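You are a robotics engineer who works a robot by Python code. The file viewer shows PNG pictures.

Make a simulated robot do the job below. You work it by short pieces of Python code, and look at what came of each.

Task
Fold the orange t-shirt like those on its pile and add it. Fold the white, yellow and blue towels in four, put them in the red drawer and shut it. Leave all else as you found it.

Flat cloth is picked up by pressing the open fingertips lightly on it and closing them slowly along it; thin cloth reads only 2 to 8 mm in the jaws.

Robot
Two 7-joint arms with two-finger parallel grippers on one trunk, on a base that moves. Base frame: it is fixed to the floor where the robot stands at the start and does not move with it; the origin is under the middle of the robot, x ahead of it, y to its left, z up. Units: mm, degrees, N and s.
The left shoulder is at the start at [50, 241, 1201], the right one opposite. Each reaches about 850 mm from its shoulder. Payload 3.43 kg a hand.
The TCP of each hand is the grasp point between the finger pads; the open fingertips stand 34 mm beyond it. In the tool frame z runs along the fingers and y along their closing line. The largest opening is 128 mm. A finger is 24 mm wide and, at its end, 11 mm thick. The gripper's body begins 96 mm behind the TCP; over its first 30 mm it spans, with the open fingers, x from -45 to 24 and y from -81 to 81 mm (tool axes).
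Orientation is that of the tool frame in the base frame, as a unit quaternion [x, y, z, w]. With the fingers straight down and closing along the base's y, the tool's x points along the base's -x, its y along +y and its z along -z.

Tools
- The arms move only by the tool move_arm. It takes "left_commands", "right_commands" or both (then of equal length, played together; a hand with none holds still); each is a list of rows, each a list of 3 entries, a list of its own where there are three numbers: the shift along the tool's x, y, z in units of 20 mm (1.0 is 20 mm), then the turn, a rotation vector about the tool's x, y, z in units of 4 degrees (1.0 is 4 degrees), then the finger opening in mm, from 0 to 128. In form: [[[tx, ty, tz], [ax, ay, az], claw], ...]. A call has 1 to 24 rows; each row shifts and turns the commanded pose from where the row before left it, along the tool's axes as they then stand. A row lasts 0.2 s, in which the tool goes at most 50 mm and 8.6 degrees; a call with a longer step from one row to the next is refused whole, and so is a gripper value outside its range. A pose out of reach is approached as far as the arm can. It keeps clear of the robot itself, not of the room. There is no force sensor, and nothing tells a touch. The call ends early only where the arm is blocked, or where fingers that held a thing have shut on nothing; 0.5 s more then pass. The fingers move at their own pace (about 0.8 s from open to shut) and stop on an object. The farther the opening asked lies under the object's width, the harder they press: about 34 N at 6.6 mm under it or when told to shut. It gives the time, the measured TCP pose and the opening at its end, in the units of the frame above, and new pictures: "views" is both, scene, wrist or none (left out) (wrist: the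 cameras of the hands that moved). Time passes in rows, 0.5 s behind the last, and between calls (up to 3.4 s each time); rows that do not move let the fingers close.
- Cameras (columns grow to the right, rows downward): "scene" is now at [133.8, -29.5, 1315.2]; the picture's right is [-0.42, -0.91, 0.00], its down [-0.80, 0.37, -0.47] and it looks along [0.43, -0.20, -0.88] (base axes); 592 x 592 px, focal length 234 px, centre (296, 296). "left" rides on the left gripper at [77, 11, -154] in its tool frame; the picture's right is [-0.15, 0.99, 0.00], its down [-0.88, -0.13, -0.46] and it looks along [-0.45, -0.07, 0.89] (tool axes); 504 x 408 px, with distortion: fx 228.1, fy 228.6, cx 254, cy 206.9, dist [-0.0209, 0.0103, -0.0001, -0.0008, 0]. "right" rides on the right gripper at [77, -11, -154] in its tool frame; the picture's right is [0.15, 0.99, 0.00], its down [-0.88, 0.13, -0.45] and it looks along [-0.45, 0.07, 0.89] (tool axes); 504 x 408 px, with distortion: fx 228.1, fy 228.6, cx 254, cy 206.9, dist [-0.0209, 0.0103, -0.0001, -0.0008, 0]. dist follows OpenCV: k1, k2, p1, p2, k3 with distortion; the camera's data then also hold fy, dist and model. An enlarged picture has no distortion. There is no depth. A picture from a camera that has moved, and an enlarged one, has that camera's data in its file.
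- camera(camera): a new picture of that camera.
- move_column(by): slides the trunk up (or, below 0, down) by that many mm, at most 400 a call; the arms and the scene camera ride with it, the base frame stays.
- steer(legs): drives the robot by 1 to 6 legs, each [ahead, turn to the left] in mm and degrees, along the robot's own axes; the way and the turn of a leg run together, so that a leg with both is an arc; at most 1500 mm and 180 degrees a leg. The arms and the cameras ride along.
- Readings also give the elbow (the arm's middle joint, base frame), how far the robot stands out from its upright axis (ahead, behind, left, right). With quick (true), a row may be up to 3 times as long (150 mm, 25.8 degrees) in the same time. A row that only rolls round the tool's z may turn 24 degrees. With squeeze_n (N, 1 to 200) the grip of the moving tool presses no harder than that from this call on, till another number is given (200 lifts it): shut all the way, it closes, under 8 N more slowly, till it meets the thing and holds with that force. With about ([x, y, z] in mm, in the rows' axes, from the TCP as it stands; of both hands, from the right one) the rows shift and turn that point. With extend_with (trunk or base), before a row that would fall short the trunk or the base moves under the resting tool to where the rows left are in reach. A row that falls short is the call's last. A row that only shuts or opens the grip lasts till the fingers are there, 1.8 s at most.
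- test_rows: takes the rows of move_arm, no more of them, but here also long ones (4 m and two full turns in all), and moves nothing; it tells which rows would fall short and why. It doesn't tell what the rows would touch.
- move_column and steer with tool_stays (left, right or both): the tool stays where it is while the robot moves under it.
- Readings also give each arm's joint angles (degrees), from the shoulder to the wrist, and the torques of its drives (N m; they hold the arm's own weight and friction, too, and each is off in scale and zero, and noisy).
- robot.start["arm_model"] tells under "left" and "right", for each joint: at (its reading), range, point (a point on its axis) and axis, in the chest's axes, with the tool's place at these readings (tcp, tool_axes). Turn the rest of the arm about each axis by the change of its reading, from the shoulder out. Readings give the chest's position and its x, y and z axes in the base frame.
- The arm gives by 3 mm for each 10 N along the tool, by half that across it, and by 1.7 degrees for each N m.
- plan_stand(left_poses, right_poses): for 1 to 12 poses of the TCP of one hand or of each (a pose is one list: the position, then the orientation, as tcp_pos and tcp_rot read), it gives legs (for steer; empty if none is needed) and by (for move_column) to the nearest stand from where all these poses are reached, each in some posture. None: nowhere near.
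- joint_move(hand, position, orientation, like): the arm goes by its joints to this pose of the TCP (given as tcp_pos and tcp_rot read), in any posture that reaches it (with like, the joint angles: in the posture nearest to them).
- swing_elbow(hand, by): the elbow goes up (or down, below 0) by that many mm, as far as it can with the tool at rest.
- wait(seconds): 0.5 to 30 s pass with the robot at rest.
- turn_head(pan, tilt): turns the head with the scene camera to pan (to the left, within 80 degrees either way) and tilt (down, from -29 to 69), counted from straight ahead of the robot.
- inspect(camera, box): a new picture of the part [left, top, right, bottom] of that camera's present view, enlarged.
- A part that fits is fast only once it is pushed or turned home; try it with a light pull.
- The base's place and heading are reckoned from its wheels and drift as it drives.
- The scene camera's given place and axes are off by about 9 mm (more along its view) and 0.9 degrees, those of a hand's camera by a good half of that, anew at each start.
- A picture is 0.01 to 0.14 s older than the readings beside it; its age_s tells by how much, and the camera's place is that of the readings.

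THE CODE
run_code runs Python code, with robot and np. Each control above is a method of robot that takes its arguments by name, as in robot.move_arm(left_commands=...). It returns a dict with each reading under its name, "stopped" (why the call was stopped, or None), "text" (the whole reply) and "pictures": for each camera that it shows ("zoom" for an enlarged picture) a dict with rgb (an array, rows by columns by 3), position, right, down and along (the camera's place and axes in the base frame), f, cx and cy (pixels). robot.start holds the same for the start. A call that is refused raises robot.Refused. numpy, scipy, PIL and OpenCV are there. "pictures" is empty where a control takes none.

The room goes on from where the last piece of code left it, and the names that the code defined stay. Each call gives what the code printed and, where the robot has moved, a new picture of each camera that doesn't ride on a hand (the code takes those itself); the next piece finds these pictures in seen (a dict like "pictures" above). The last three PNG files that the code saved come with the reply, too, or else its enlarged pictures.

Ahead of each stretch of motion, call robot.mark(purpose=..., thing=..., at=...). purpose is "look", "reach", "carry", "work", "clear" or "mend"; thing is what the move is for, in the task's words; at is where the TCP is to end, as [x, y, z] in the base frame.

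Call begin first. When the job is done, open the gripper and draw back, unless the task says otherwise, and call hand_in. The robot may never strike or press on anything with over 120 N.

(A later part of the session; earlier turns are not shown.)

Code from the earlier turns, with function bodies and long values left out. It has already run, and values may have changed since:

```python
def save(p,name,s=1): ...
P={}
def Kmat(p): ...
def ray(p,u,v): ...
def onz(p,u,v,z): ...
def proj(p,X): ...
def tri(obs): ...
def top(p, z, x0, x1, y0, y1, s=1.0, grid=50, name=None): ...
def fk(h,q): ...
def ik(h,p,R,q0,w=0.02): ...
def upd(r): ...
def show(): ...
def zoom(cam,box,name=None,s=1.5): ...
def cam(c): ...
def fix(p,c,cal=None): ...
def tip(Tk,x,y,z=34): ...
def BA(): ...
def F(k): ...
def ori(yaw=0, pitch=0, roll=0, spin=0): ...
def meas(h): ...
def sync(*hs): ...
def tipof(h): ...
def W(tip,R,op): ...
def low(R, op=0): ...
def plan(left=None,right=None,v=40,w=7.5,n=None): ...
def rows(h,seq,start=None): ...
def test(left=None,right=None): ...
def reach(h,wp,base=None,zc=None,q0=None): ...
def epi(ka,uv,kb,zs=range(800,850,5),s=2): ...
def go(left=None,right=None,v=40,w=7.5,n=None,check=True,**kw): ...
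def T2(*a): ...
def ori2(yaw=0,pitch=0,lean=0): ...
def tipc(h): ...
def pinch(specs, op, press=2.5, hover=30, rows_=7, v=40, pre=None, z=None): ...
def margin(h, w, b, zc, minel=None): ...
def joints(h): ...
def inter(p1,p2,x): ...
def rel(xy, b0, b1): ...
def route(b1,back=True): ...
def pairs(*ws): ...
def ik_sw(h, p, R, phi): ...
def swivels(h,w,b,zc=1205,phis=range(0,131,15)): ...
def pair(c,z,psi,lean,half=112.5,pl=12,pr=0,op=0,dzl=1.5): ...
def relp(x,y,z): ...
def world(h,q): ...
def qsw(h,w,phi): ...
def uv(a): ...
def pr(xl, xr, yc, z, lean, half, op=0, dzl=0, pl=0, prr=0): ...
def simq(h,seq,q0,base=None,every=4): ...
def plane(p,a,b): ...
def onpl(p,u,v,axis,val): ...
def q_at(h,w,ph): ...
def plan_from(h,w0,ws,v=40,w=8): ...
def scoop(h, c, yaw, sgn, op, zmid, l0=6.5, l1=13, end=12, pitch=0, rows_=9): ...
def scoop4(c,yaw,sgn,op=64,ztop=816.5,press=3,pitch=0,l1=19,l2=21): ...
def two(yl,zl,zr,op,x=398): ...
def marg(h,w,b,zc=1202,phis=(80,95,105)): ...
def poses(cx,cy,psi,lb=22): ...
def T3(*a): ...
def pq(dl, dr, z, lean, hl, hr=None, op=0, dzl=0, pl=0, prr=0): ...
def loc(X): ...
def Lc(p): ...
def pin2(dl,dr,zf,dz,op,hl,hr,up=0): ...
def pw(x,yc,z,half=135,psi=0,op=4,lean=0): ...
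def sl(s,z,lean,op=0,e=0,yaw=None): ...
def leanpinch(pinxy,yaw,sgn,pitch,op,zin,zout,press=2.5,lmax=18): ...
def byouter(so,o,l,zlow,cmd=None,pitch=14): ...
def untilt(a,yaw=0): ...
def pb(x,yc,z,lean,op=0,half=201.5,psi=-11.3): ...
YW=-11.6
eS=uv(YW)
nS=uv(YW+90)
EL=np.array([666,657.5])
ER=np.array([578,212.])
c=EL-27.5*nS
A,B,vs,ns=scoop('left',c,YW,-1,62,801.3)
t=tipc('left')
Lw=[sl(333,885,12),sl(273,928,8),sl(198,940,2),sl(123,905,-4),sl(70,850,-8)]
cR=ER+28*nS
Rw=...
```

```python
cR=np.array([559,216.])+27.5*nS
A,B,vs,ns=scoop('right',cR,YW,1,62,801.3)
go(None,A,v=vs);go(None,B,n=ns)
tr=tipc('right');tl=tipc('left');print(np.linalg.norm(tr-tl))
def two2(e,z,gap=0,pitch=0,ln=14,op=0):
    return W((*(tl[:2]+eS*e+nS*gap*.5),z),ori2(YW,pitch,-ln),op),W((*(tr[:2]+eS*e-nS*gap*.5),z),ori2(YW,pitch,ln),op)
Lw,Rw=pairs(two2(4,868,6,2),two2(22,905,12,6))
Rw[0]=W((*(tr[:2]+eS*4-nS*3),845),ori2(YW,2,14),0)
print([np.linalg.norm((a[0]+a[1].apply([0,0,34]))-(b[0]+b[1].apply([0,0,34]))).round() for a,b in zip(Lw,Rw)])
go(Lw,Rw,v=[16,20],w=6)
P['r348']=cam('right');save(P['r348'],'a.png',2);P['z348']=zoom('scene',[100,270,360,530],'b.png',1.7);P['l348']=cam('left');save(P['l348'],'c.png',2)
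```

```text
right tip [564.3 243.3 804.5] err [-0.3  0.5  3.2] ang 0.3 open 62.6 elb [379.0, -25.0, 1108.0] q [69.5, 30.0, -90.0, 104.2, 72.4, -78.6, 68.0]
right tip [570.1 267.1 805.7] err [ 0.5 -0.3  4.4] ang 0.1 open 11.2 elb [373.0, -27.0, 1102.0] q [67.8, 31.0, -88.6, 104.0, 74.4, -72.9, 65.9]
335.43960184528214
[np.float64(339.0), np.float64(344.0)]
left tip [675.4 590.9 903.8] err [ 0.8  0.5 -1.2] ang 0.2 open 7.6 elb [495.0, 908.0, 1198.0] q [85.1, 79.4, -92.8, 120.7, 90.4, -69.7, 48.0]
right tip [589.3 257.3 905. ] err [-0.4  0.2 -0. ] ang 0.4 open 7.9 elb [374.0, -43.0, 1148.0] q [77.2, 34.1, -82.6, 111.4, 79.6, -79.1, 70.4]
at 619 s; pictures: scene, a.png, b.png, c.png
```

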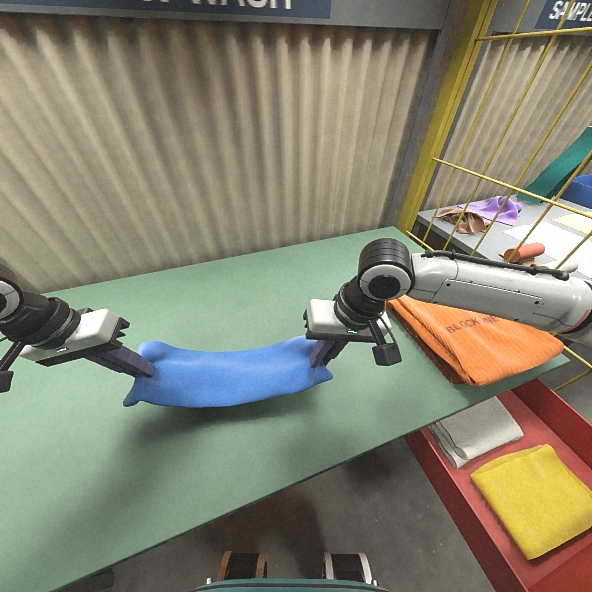

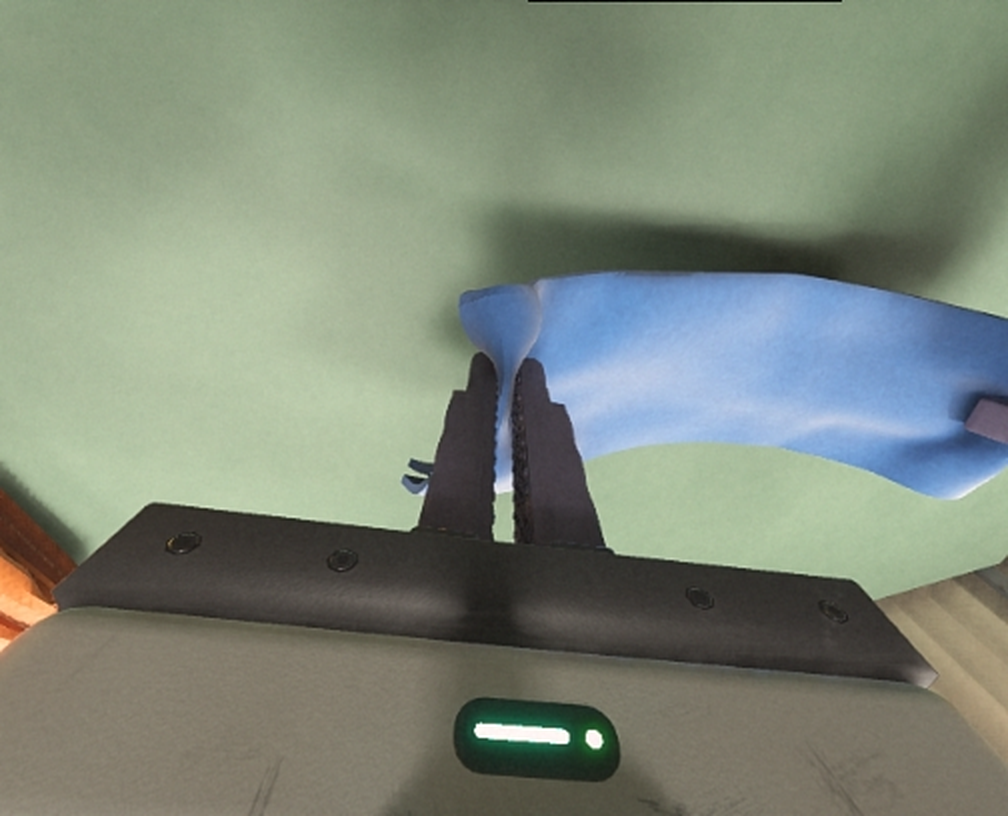

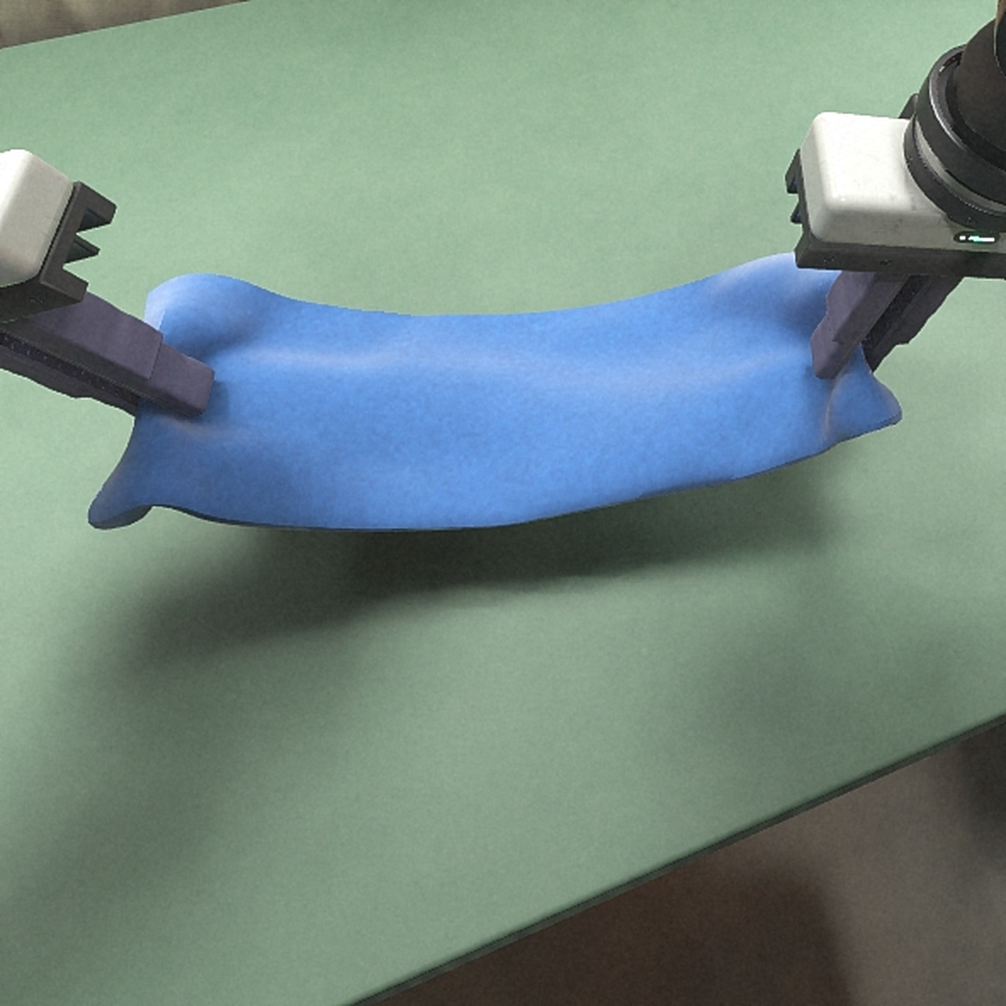

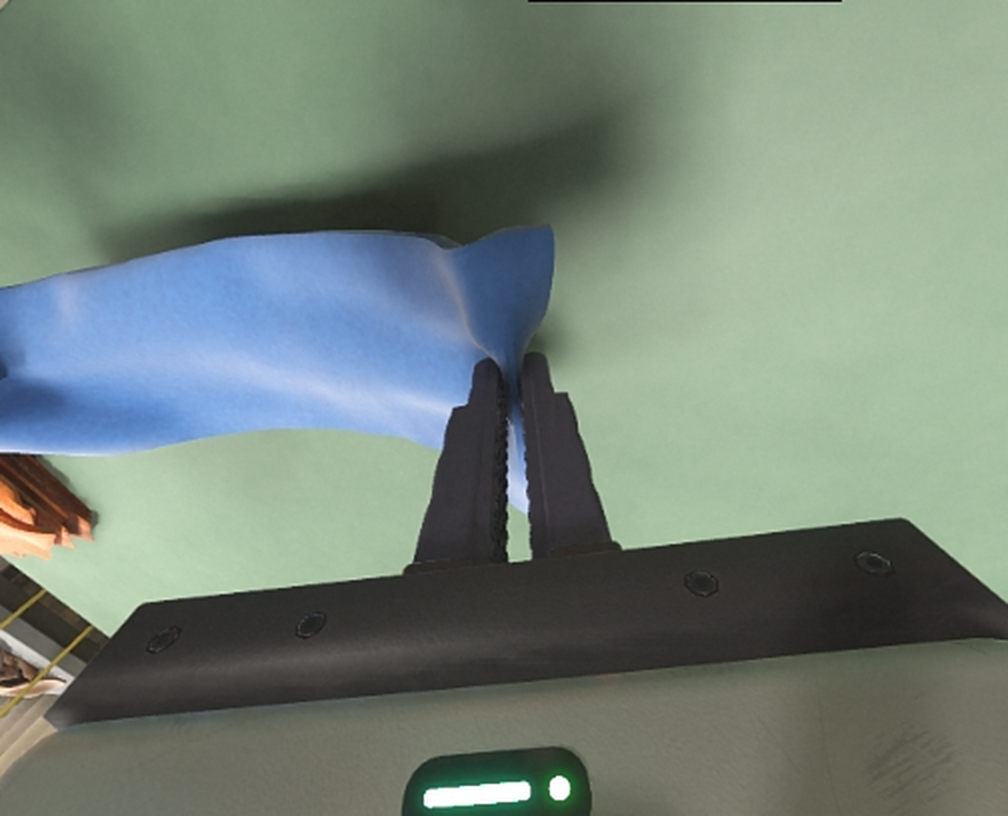

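```python
Lw,Rw=pairs(two2(45,935,22,8))
go(Lw,Rw,v=14,w=6)
P['r349']=cam('right');zoom('right',[185,205,245,265],'a.png',2);P['z349']=zoom('scene',[100,260,360,520],'b.png',1.7);save(P['r349'],'c.png',2)
```

```text
left tip [698.3 591.  933.9] err [ 0.2  0.5 -1.2] ang 0.3 open 7.6 elb [498.0, 906.0, 1202.0] q [87.6, 78.7, -89.7, 118.0, 92.8, -72.7, 46.4]
right tip [611.3 247.9 934.9] err [-0.2  0.3 -0.1] ang 0.1 open 7.9 elb [378.0, -43.0, 1162.0] q [80.0, 33.8, -80.1, 109.1, 81.4, -80.8, 68.4]
at 620 s; pictures: scene, a.png, b.png, c.png
```

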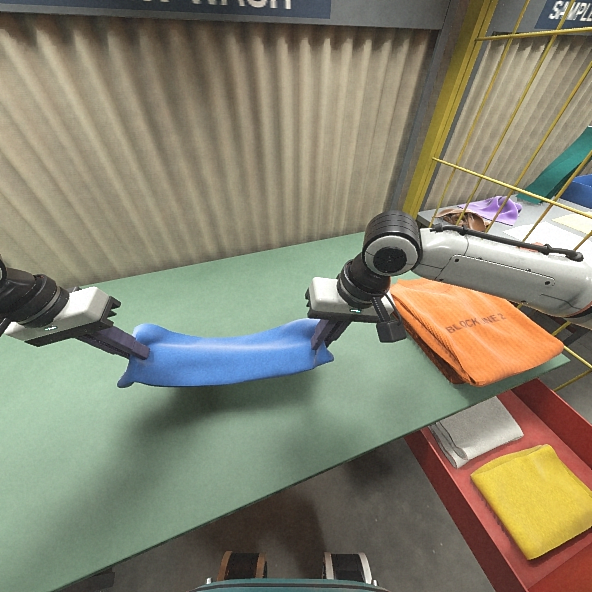

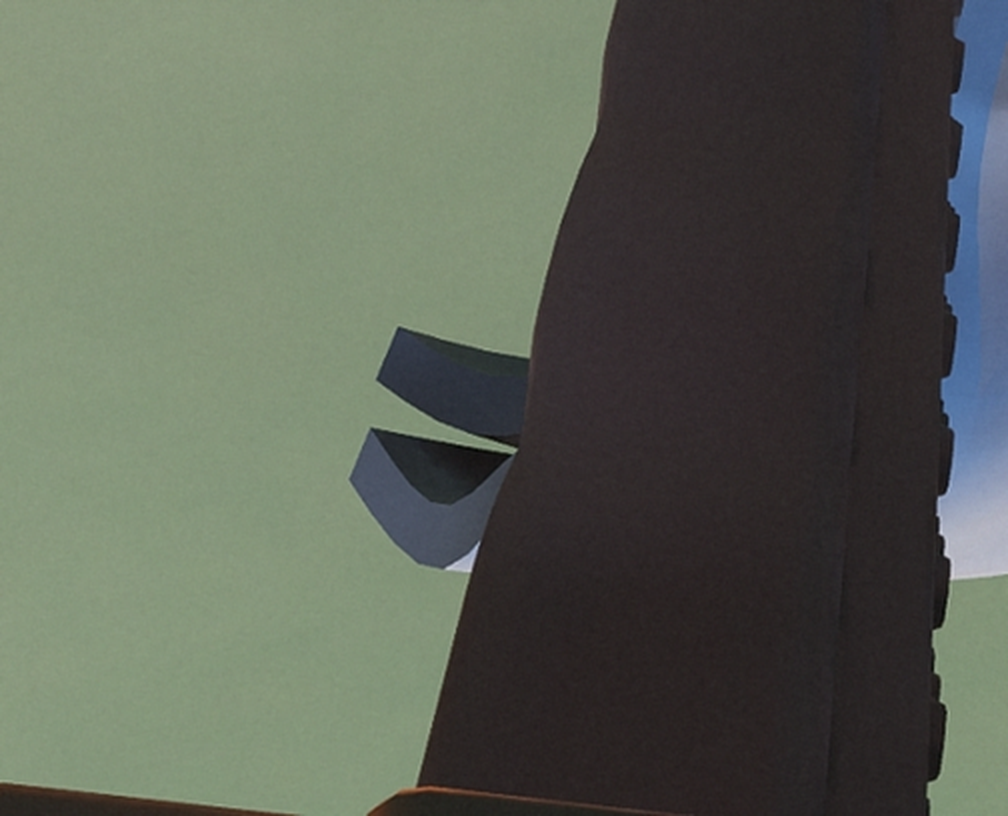

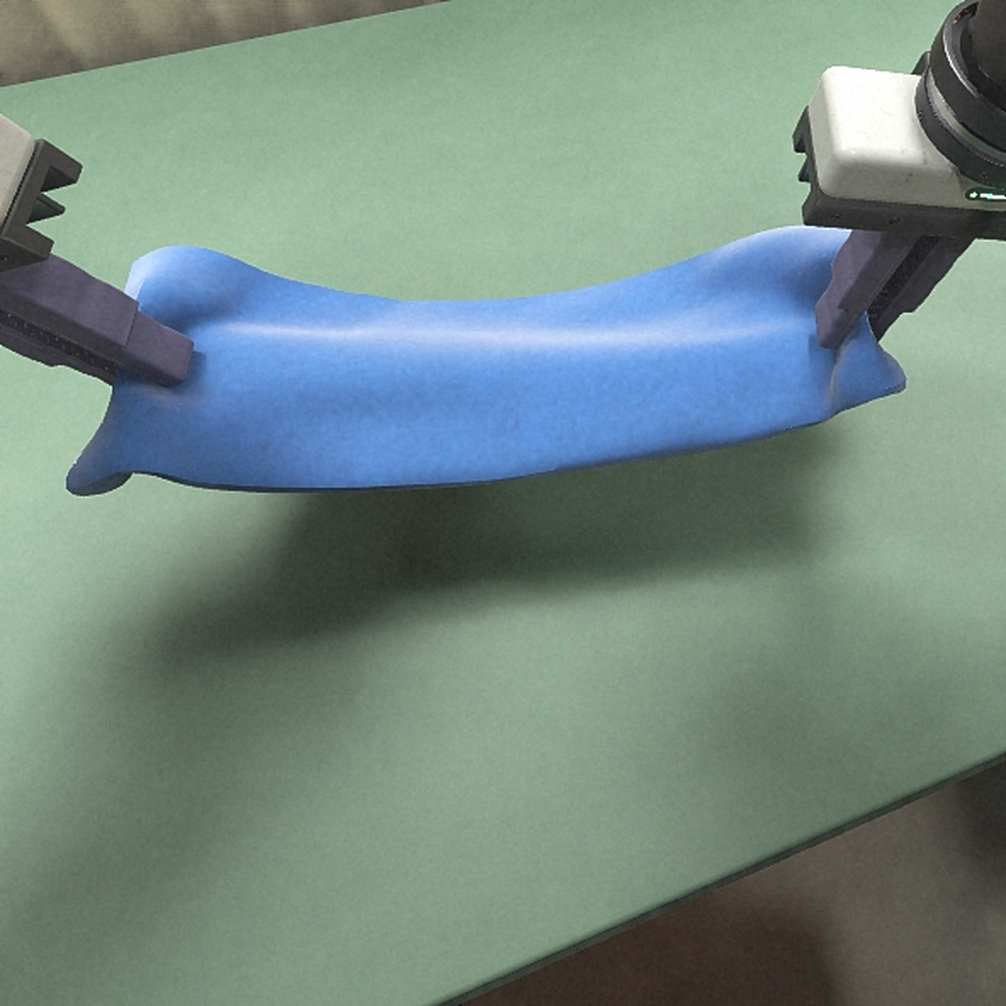

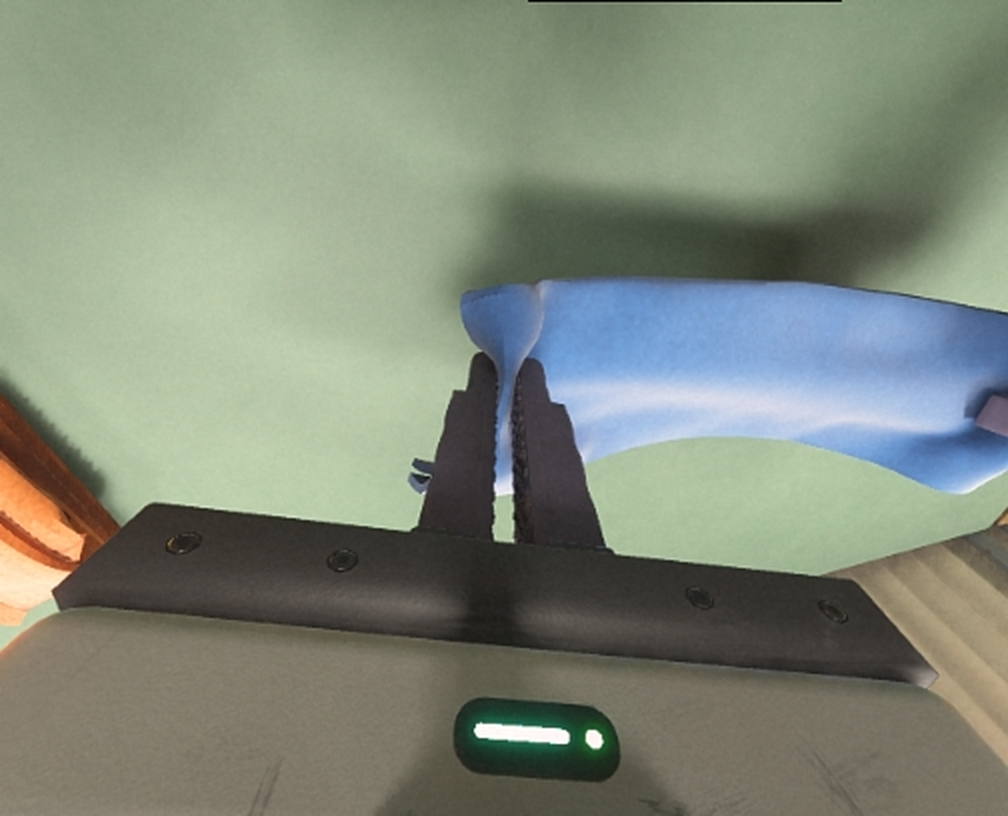

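```python
ws=[two2(42,912,22,10),two2(5,880,22,12),two2(-26,848,22,10),two2(-34,815,18,2,ln=11)]
Lw,Rw=pairs(*ws)
Lw[-1]=W((*(tl[:2]+eS*-34+nS*8),836),ori2(YW,2,-10),0)
robot.mark(purpose='mend',thing='blue towel, lay it flat again',at=[float(a) for a in Rw[-1][0]])
go(Lw,Rw,v=[12,15,15,12],w=6)
t=tipc('right')
robot.mark(purpose='clear',thing='blue towel',at=[528,60,939])
go(None,[W((*(t[:2]-nS*28),813),ori2(YW,0,7),68),W((*(t[:2]-nS*34),855),ori2(YW,0,5),72),W((524,150,892),ori2(-10,0,2),72),W((522,60,905),ori2(-9,0,0),72)],v=[10,18,32,32],n=[5,1,1,1],w=6)
P['z350']=zoom('scene',[100,290,360,550],'b.png',1.7);P['r350']=cam('right');save(P['r350'],'a.png',2)
top(F('z350'),806,450,750,160,700,1.9,50,'c.png');
```

```text
left tip [620.4 603.7 834.9] err [ 0.1  0.3 -1.2] ang 0.3 open 7.6 elb [492.0, 909.0, 1190.0] q [81.8, 79.7, -103.6, 126.3, 80.2, -64.1, 54.1]
right tip [534.2 266.2 815.2] err [-0.3  0.8  0.1] ang 0.1 open 7.9 elb [361.0, -40.0, 1106.0] q [68.2, 34.3, -90.0, 114.9, 69.4, -75.3, 74.6]
right tip [521.1  60.4 905. ] err [-0.9  0.5  0. ] ang 0.3 open 70.9 elb [271.0, -106.0, 1178.0] q [80.7, 56.9, -84.7, 113.0, 84.3, -89.9, 46.7]
at 626 s; pictures: scene, b.png, a.png, c.png
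```

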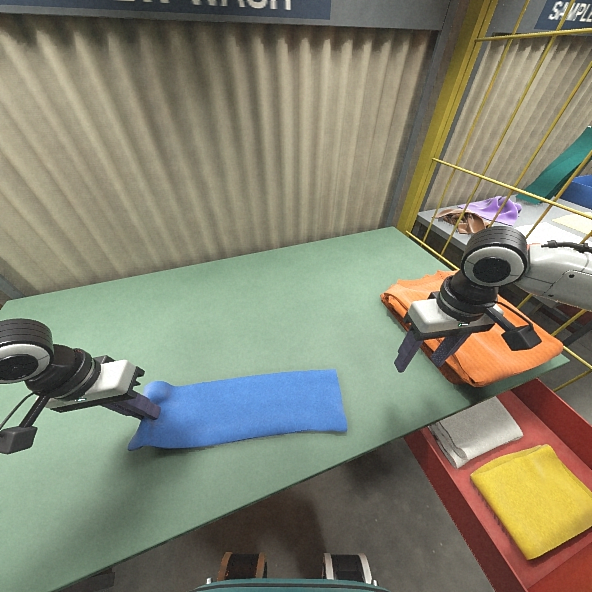

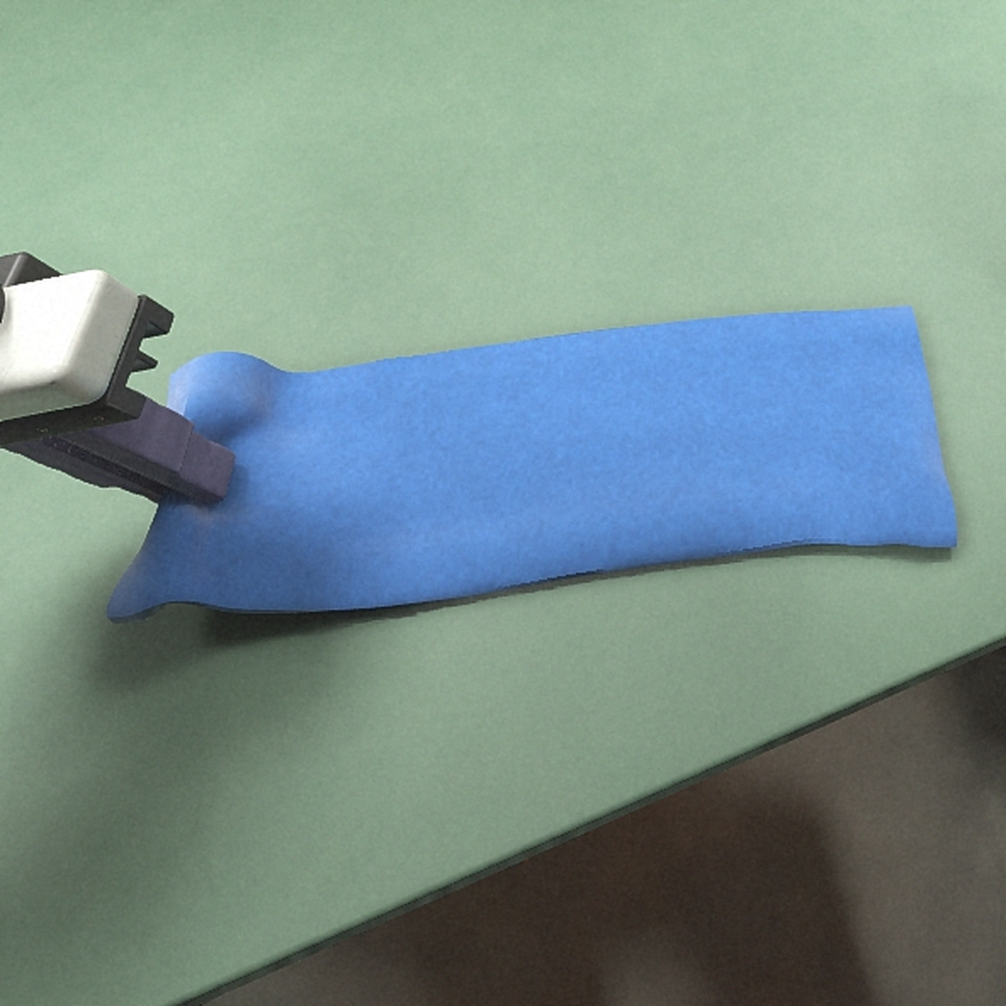

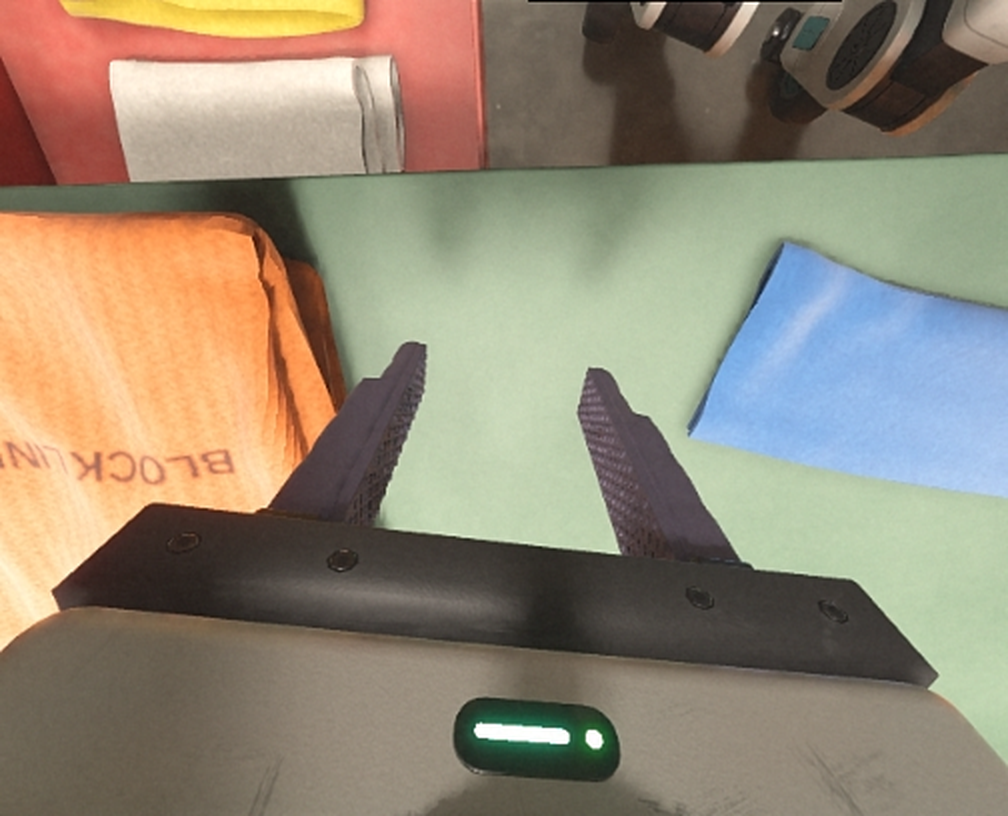

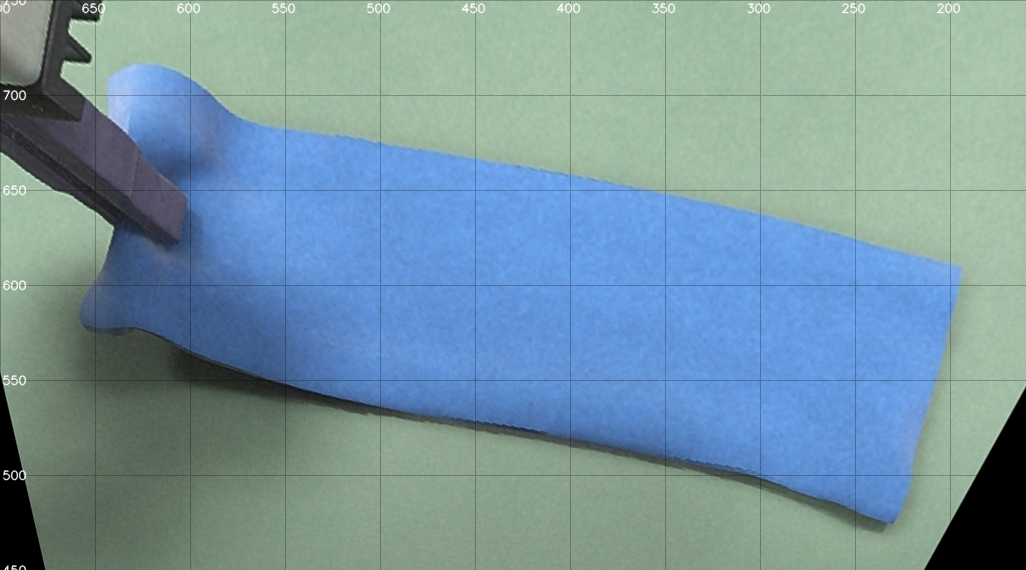

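```python
ER=np.array([542,211.]);YW=-12.5;eS=uv(YW);nS=uv(YW+90);EL=ER+454*nS
Lw=[sl(123,905,-4,e=-4),sl(198,940,2,e=-1),sl(273,928,8),sl(335,885,12),sl(380,843,14)]
robot.mark(purpose='work',thing='blue towel, second fold',at=[float(a) for a in Lw[-1][0]])
go(Lw,v=[24,28,28,24,16])
P['l351']=cam('left');save(P['l351'],'a.png',2);P['z351']=zoom('scene',[200,300,380,480],'b.png',1.7)
top(F('z351'),815,450,690,160,500,2.8,50,'c.png');
```

```text
left tip [557.2 283.5 841.6] err [-0.6  0.3 -1.4] ang 0.3 open 7.2 elb [603.0, 506.0, 1173.0] q [85.0, -5.0, -103.0, 81.2, 87.8, -90.9, 92.8]
at 631 s; pictures: scene, a.png, b.png, c.png
```

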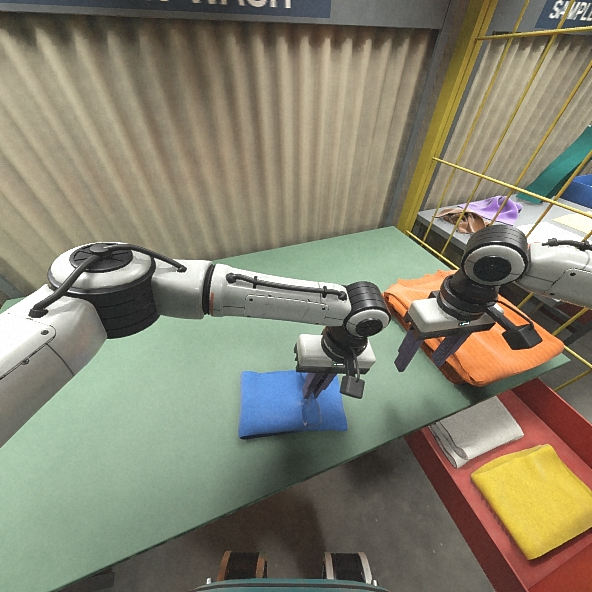

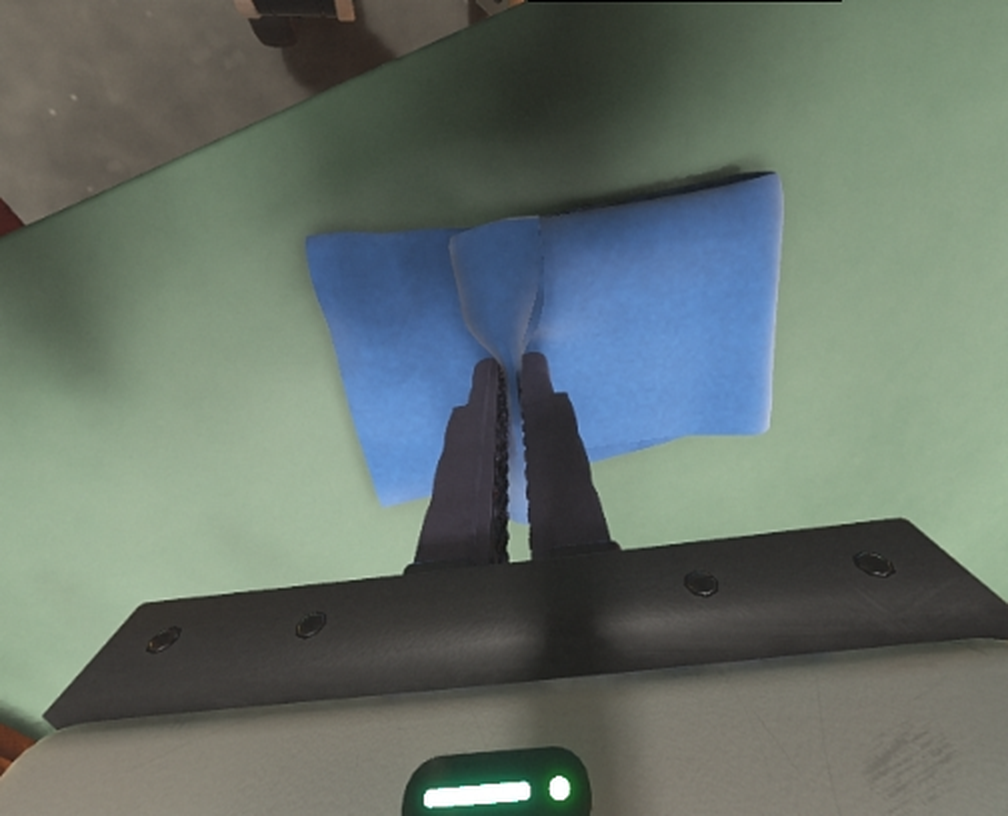

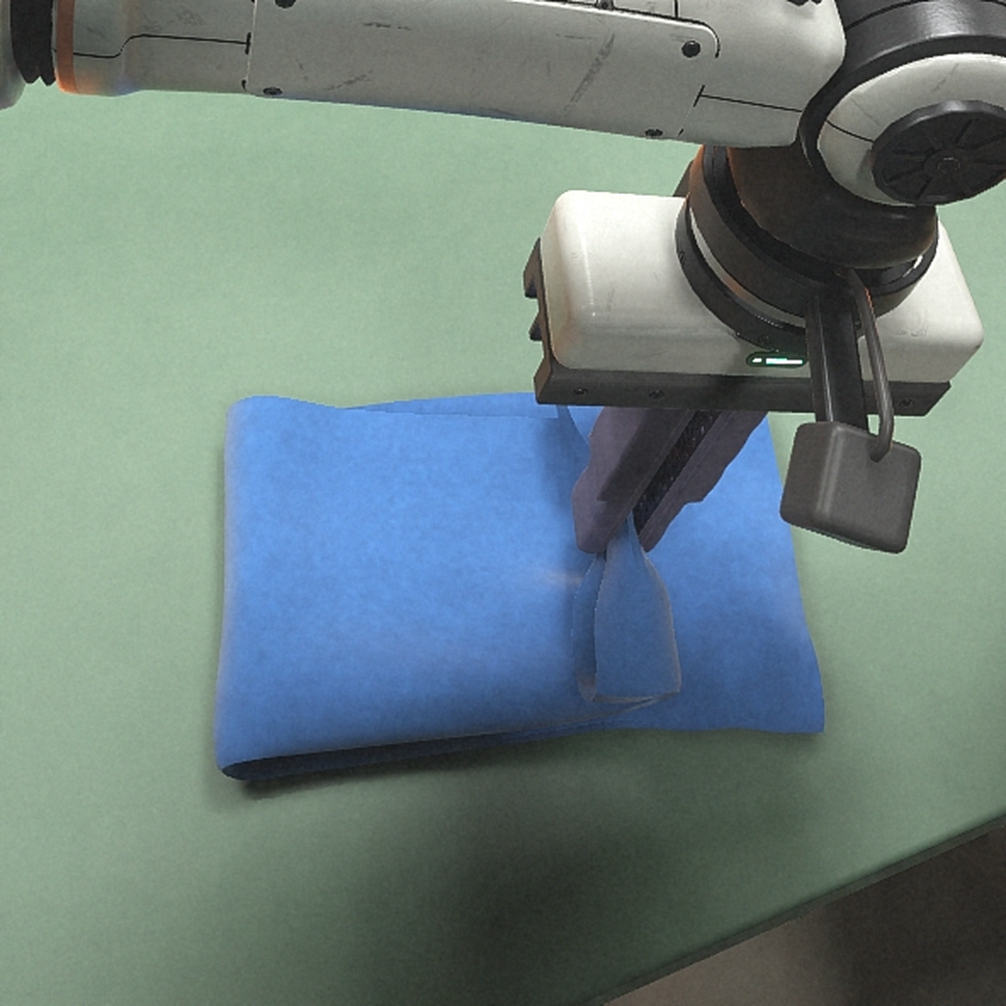

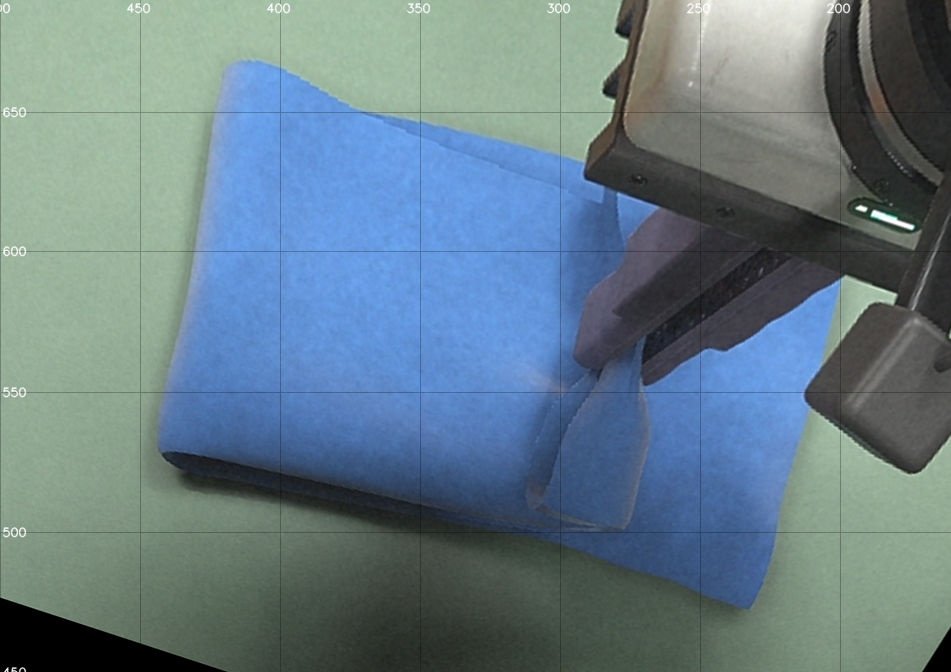

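```python
go([sl(386,835,14,yaw=-15)],v=10)
robot.mark(purpose='clear',thing='blue towel',at=[float(a) for a in sl(410,890,6)[0]])
go([sl(395,842,14,46,yaw=-15),sl(410,890,6,56,yaw=-15)],v=[10,18],n=[4,1])
P['l352']=cam('left');save(P['l352'],'a.png',2);P['z352']=zoom('scene',[200,300,380,480],'b.png',1.7)
top(F('z352'),812,450,690,160,500,2.8,50,'c.png');
```

```text
left tip [555.9 277.8 833. ] err [-0.6  0.5 -2. ] ang 0.3 open 7.2 elb [599.0, 500.0, 1168.0] q [84.1, -6.2, -103.6, 79.9, 86.7, -90.1, 90.5]
left tip [551.2 254.1 888.7] err [-0.3  0.1 -1.3] ang 0.1 open 56.2 elb [610.0, 518.0, 1191.0] q [87.9, -2.4, -96.3, 85.6, 88.5, -89.8, 91.6]
at 633 s; pictures: scene, a.png, b.png, c.png
```

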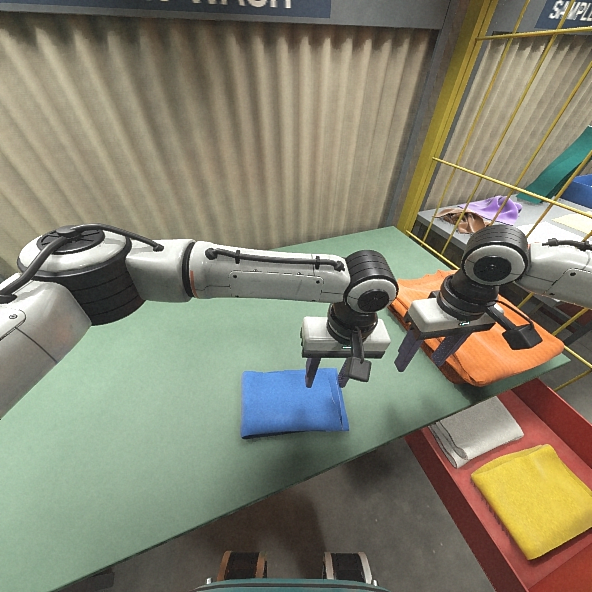

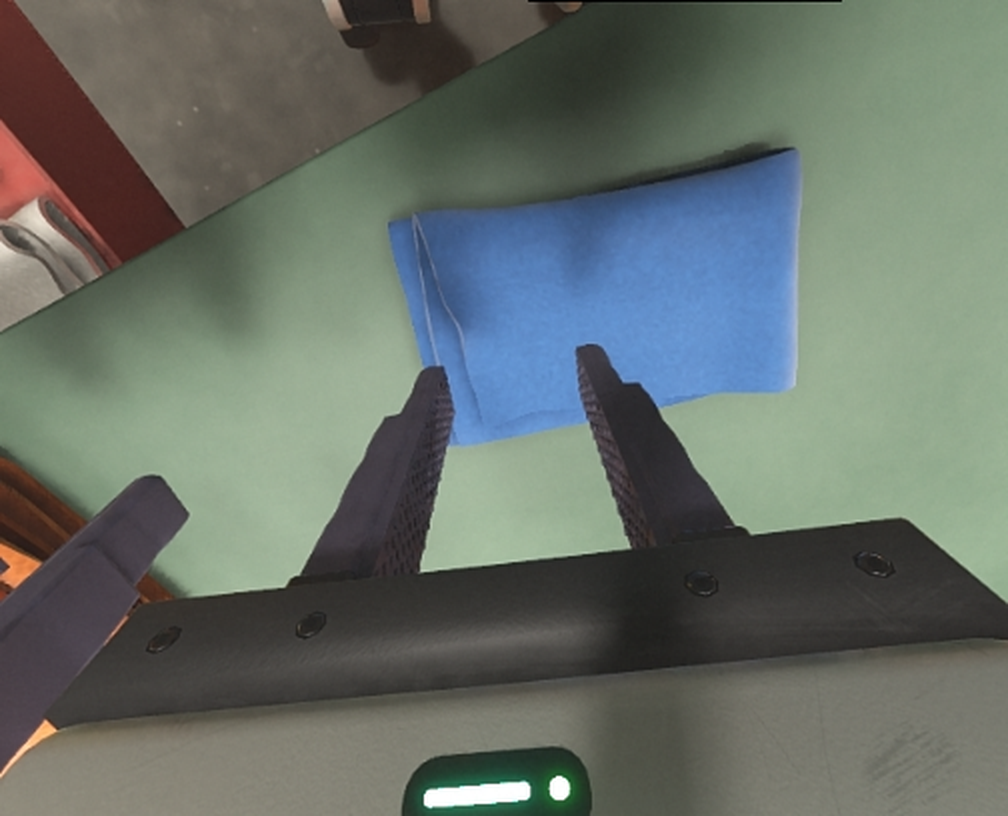

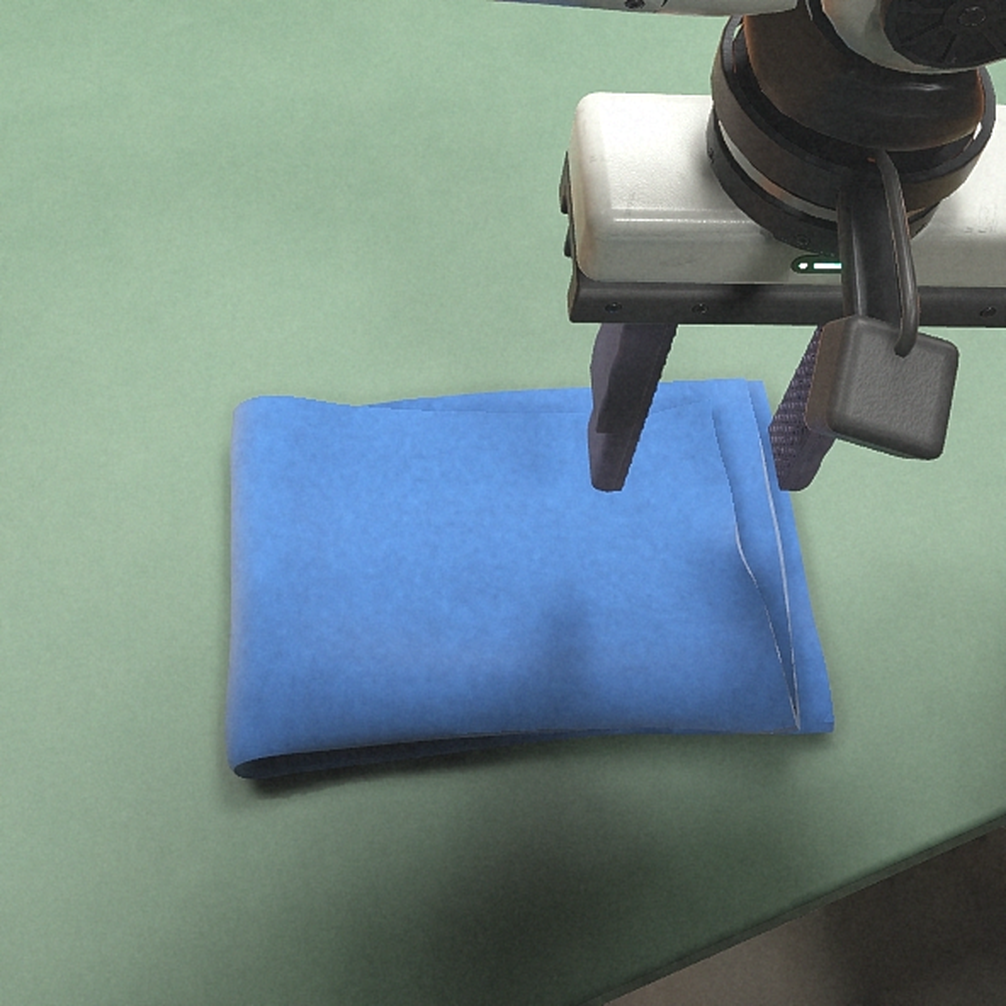

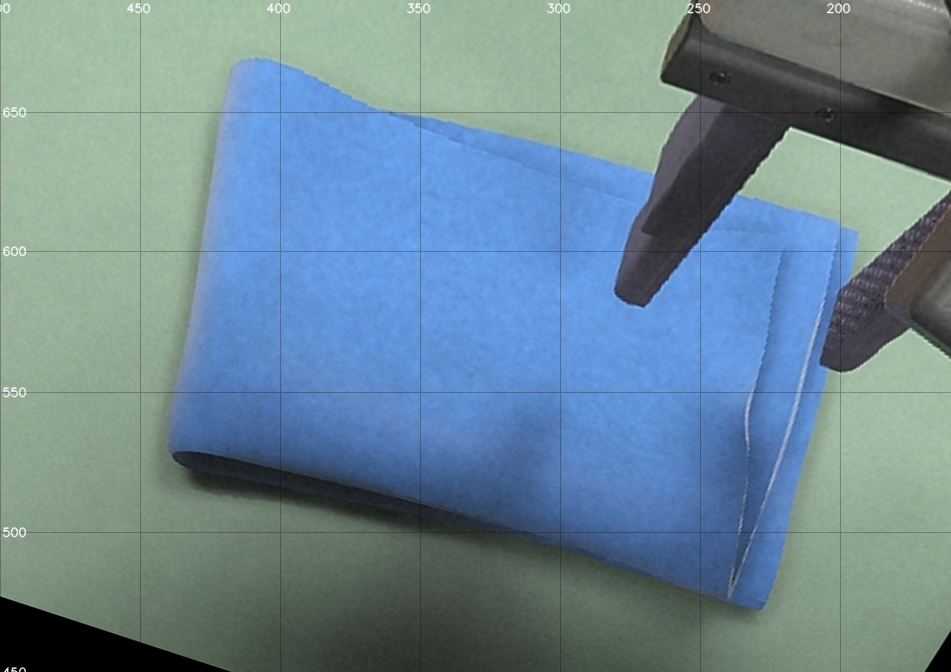

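```python
YP=-14;nP=uv(YP+90)
cP=np.array([541,208.])+nP*32
A,B,ns=scoop4(cP,YP,1,op=72)
Lw=[W((585,400,940),ori2(-16,2,6),56),W((630,560,975),ori2(-18,4,4),56),W((660,660,990),ori2(-18,6,0),56)]
Rw=[W((524,72,903),ori2(-10,0,1),72),W((537,170,880),ori2(-12,0,7),72),A[0]]
robot.mark(purpose='reach',thing='folded blue towel, open end',at=[float(a) for a in A[-1][0]])
go(Lw,Rw,v=[38,40,32],w=8)
P['r353']=cam('right');save(P['r353'],'a.png',2);top(F('r353'),808,450,690,160,400,3.5,25,'c.png');
```

```text
left tip [659.6 659.7 988.1] err [-0.2 -0.3 -1.9] ang 0.3 open 56.2 elb [474.0, 920.0, 1214.0] q [99.2, 83.6, -88.8, 126.2, 93.0, -93.5, 43.1]
right tip [547.4 238.9 846.6] err [-1.4 -0.1 -0.4] ang 0.3 open 70.9 elb [353.0, -53.0, 1124.0] q [71.3, 37.6, -86.1, 112.7, 77.5, -77.7, 70.1]
at 637 s; pictures: scene, a.png, c.png
```

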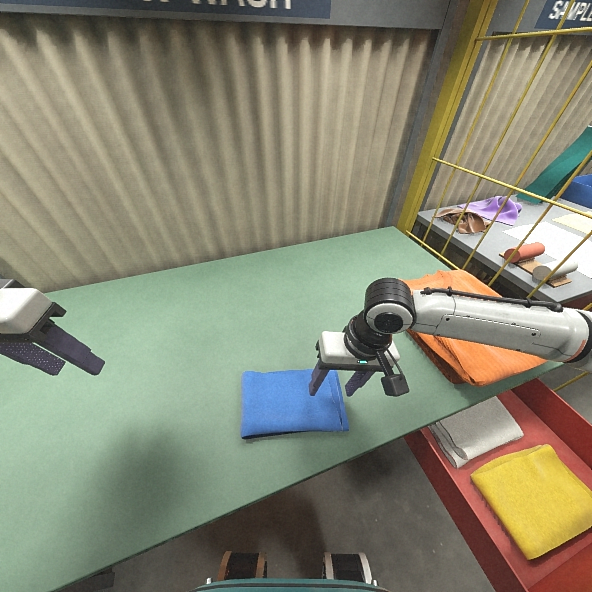

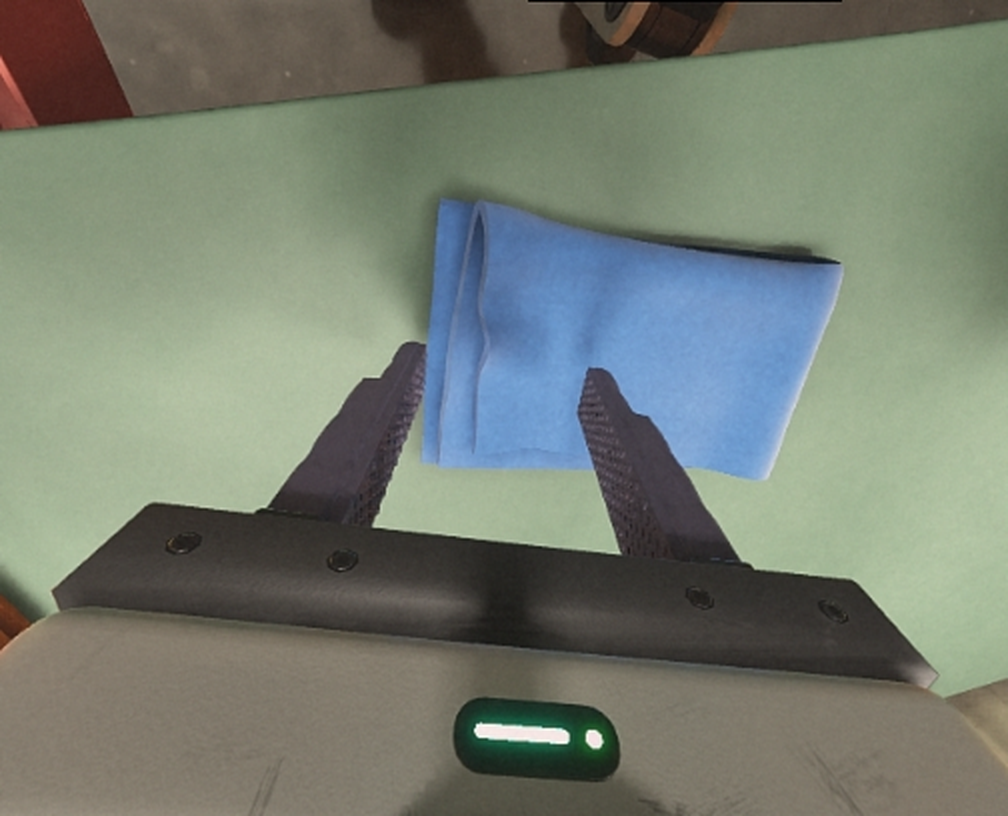

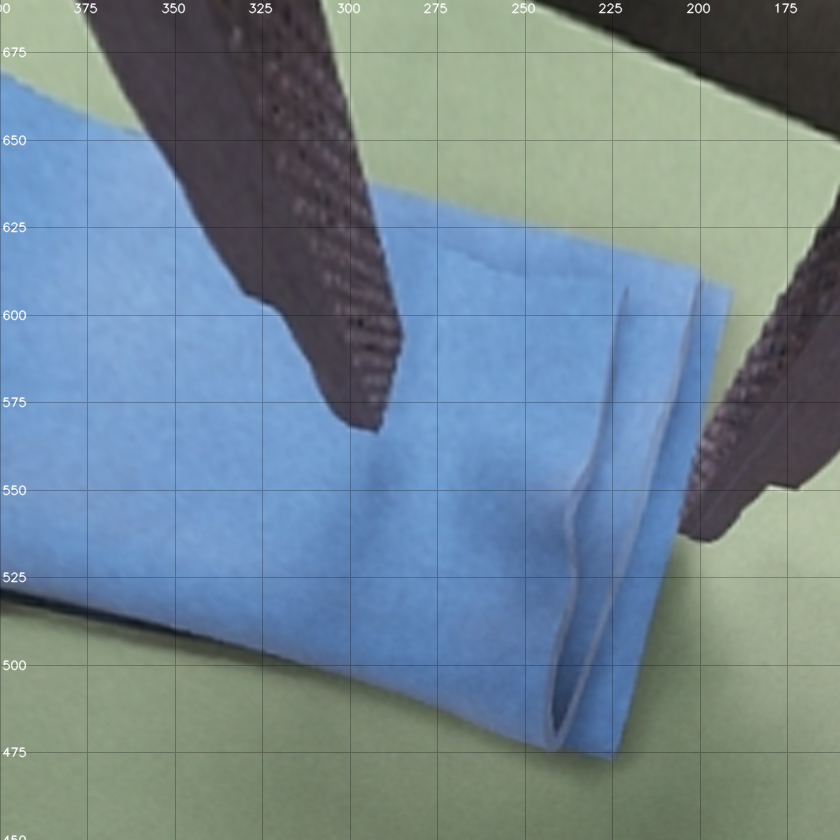

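```python
cP=np.array([541,205.5])+nP*32.5
A,B,ns=scoop4(cP,YP,1,op=72)
go(None,A[1:],v=[18,5]);go(None,B,n=[1,5,4,3])
t=tipc('right')
robot.mark(purpose='carry',thing='folded blue towel',at=[258,-236,720])
go(None,[W(t+[*(22*nP),55],ori2(YP,0,12),0)],v=20)
P['r354']=cam('right');save(P['r354'],'a.png',2);P['z354']=zoom('scene',[210,310,370,470],'b.png',1.7)
```

```text
right tip [548.1 237.5 809.2] err [-0.7  0.7  4.2] ang 0.4 open 70.9 elb [351.0, -49.0, 1110.0] q [68.3, 36.9, -89.2, 109.7, 73.7, -73.6, 68.7]
right tip [556.5 264.7 811.5] err [0.8 0.4 2.8] ang 0.2 open 13.3 elb [337.0, -54.0, 1098.0] q [64.6, 39.0, -86.3, 109.3, 76.4, -65.8, 64.0]
right tip [560.4 286.4 863.4] err [-0.6  1.  -0.2] ang 0.2 open 12.2 elb [389.0, -23.0, 1129.0] q [73.9, 29.1, -86.5, 110.1, 78.2, -79.3, 76.0]
at 643 s; pictures: scene, a.png, b.png
```

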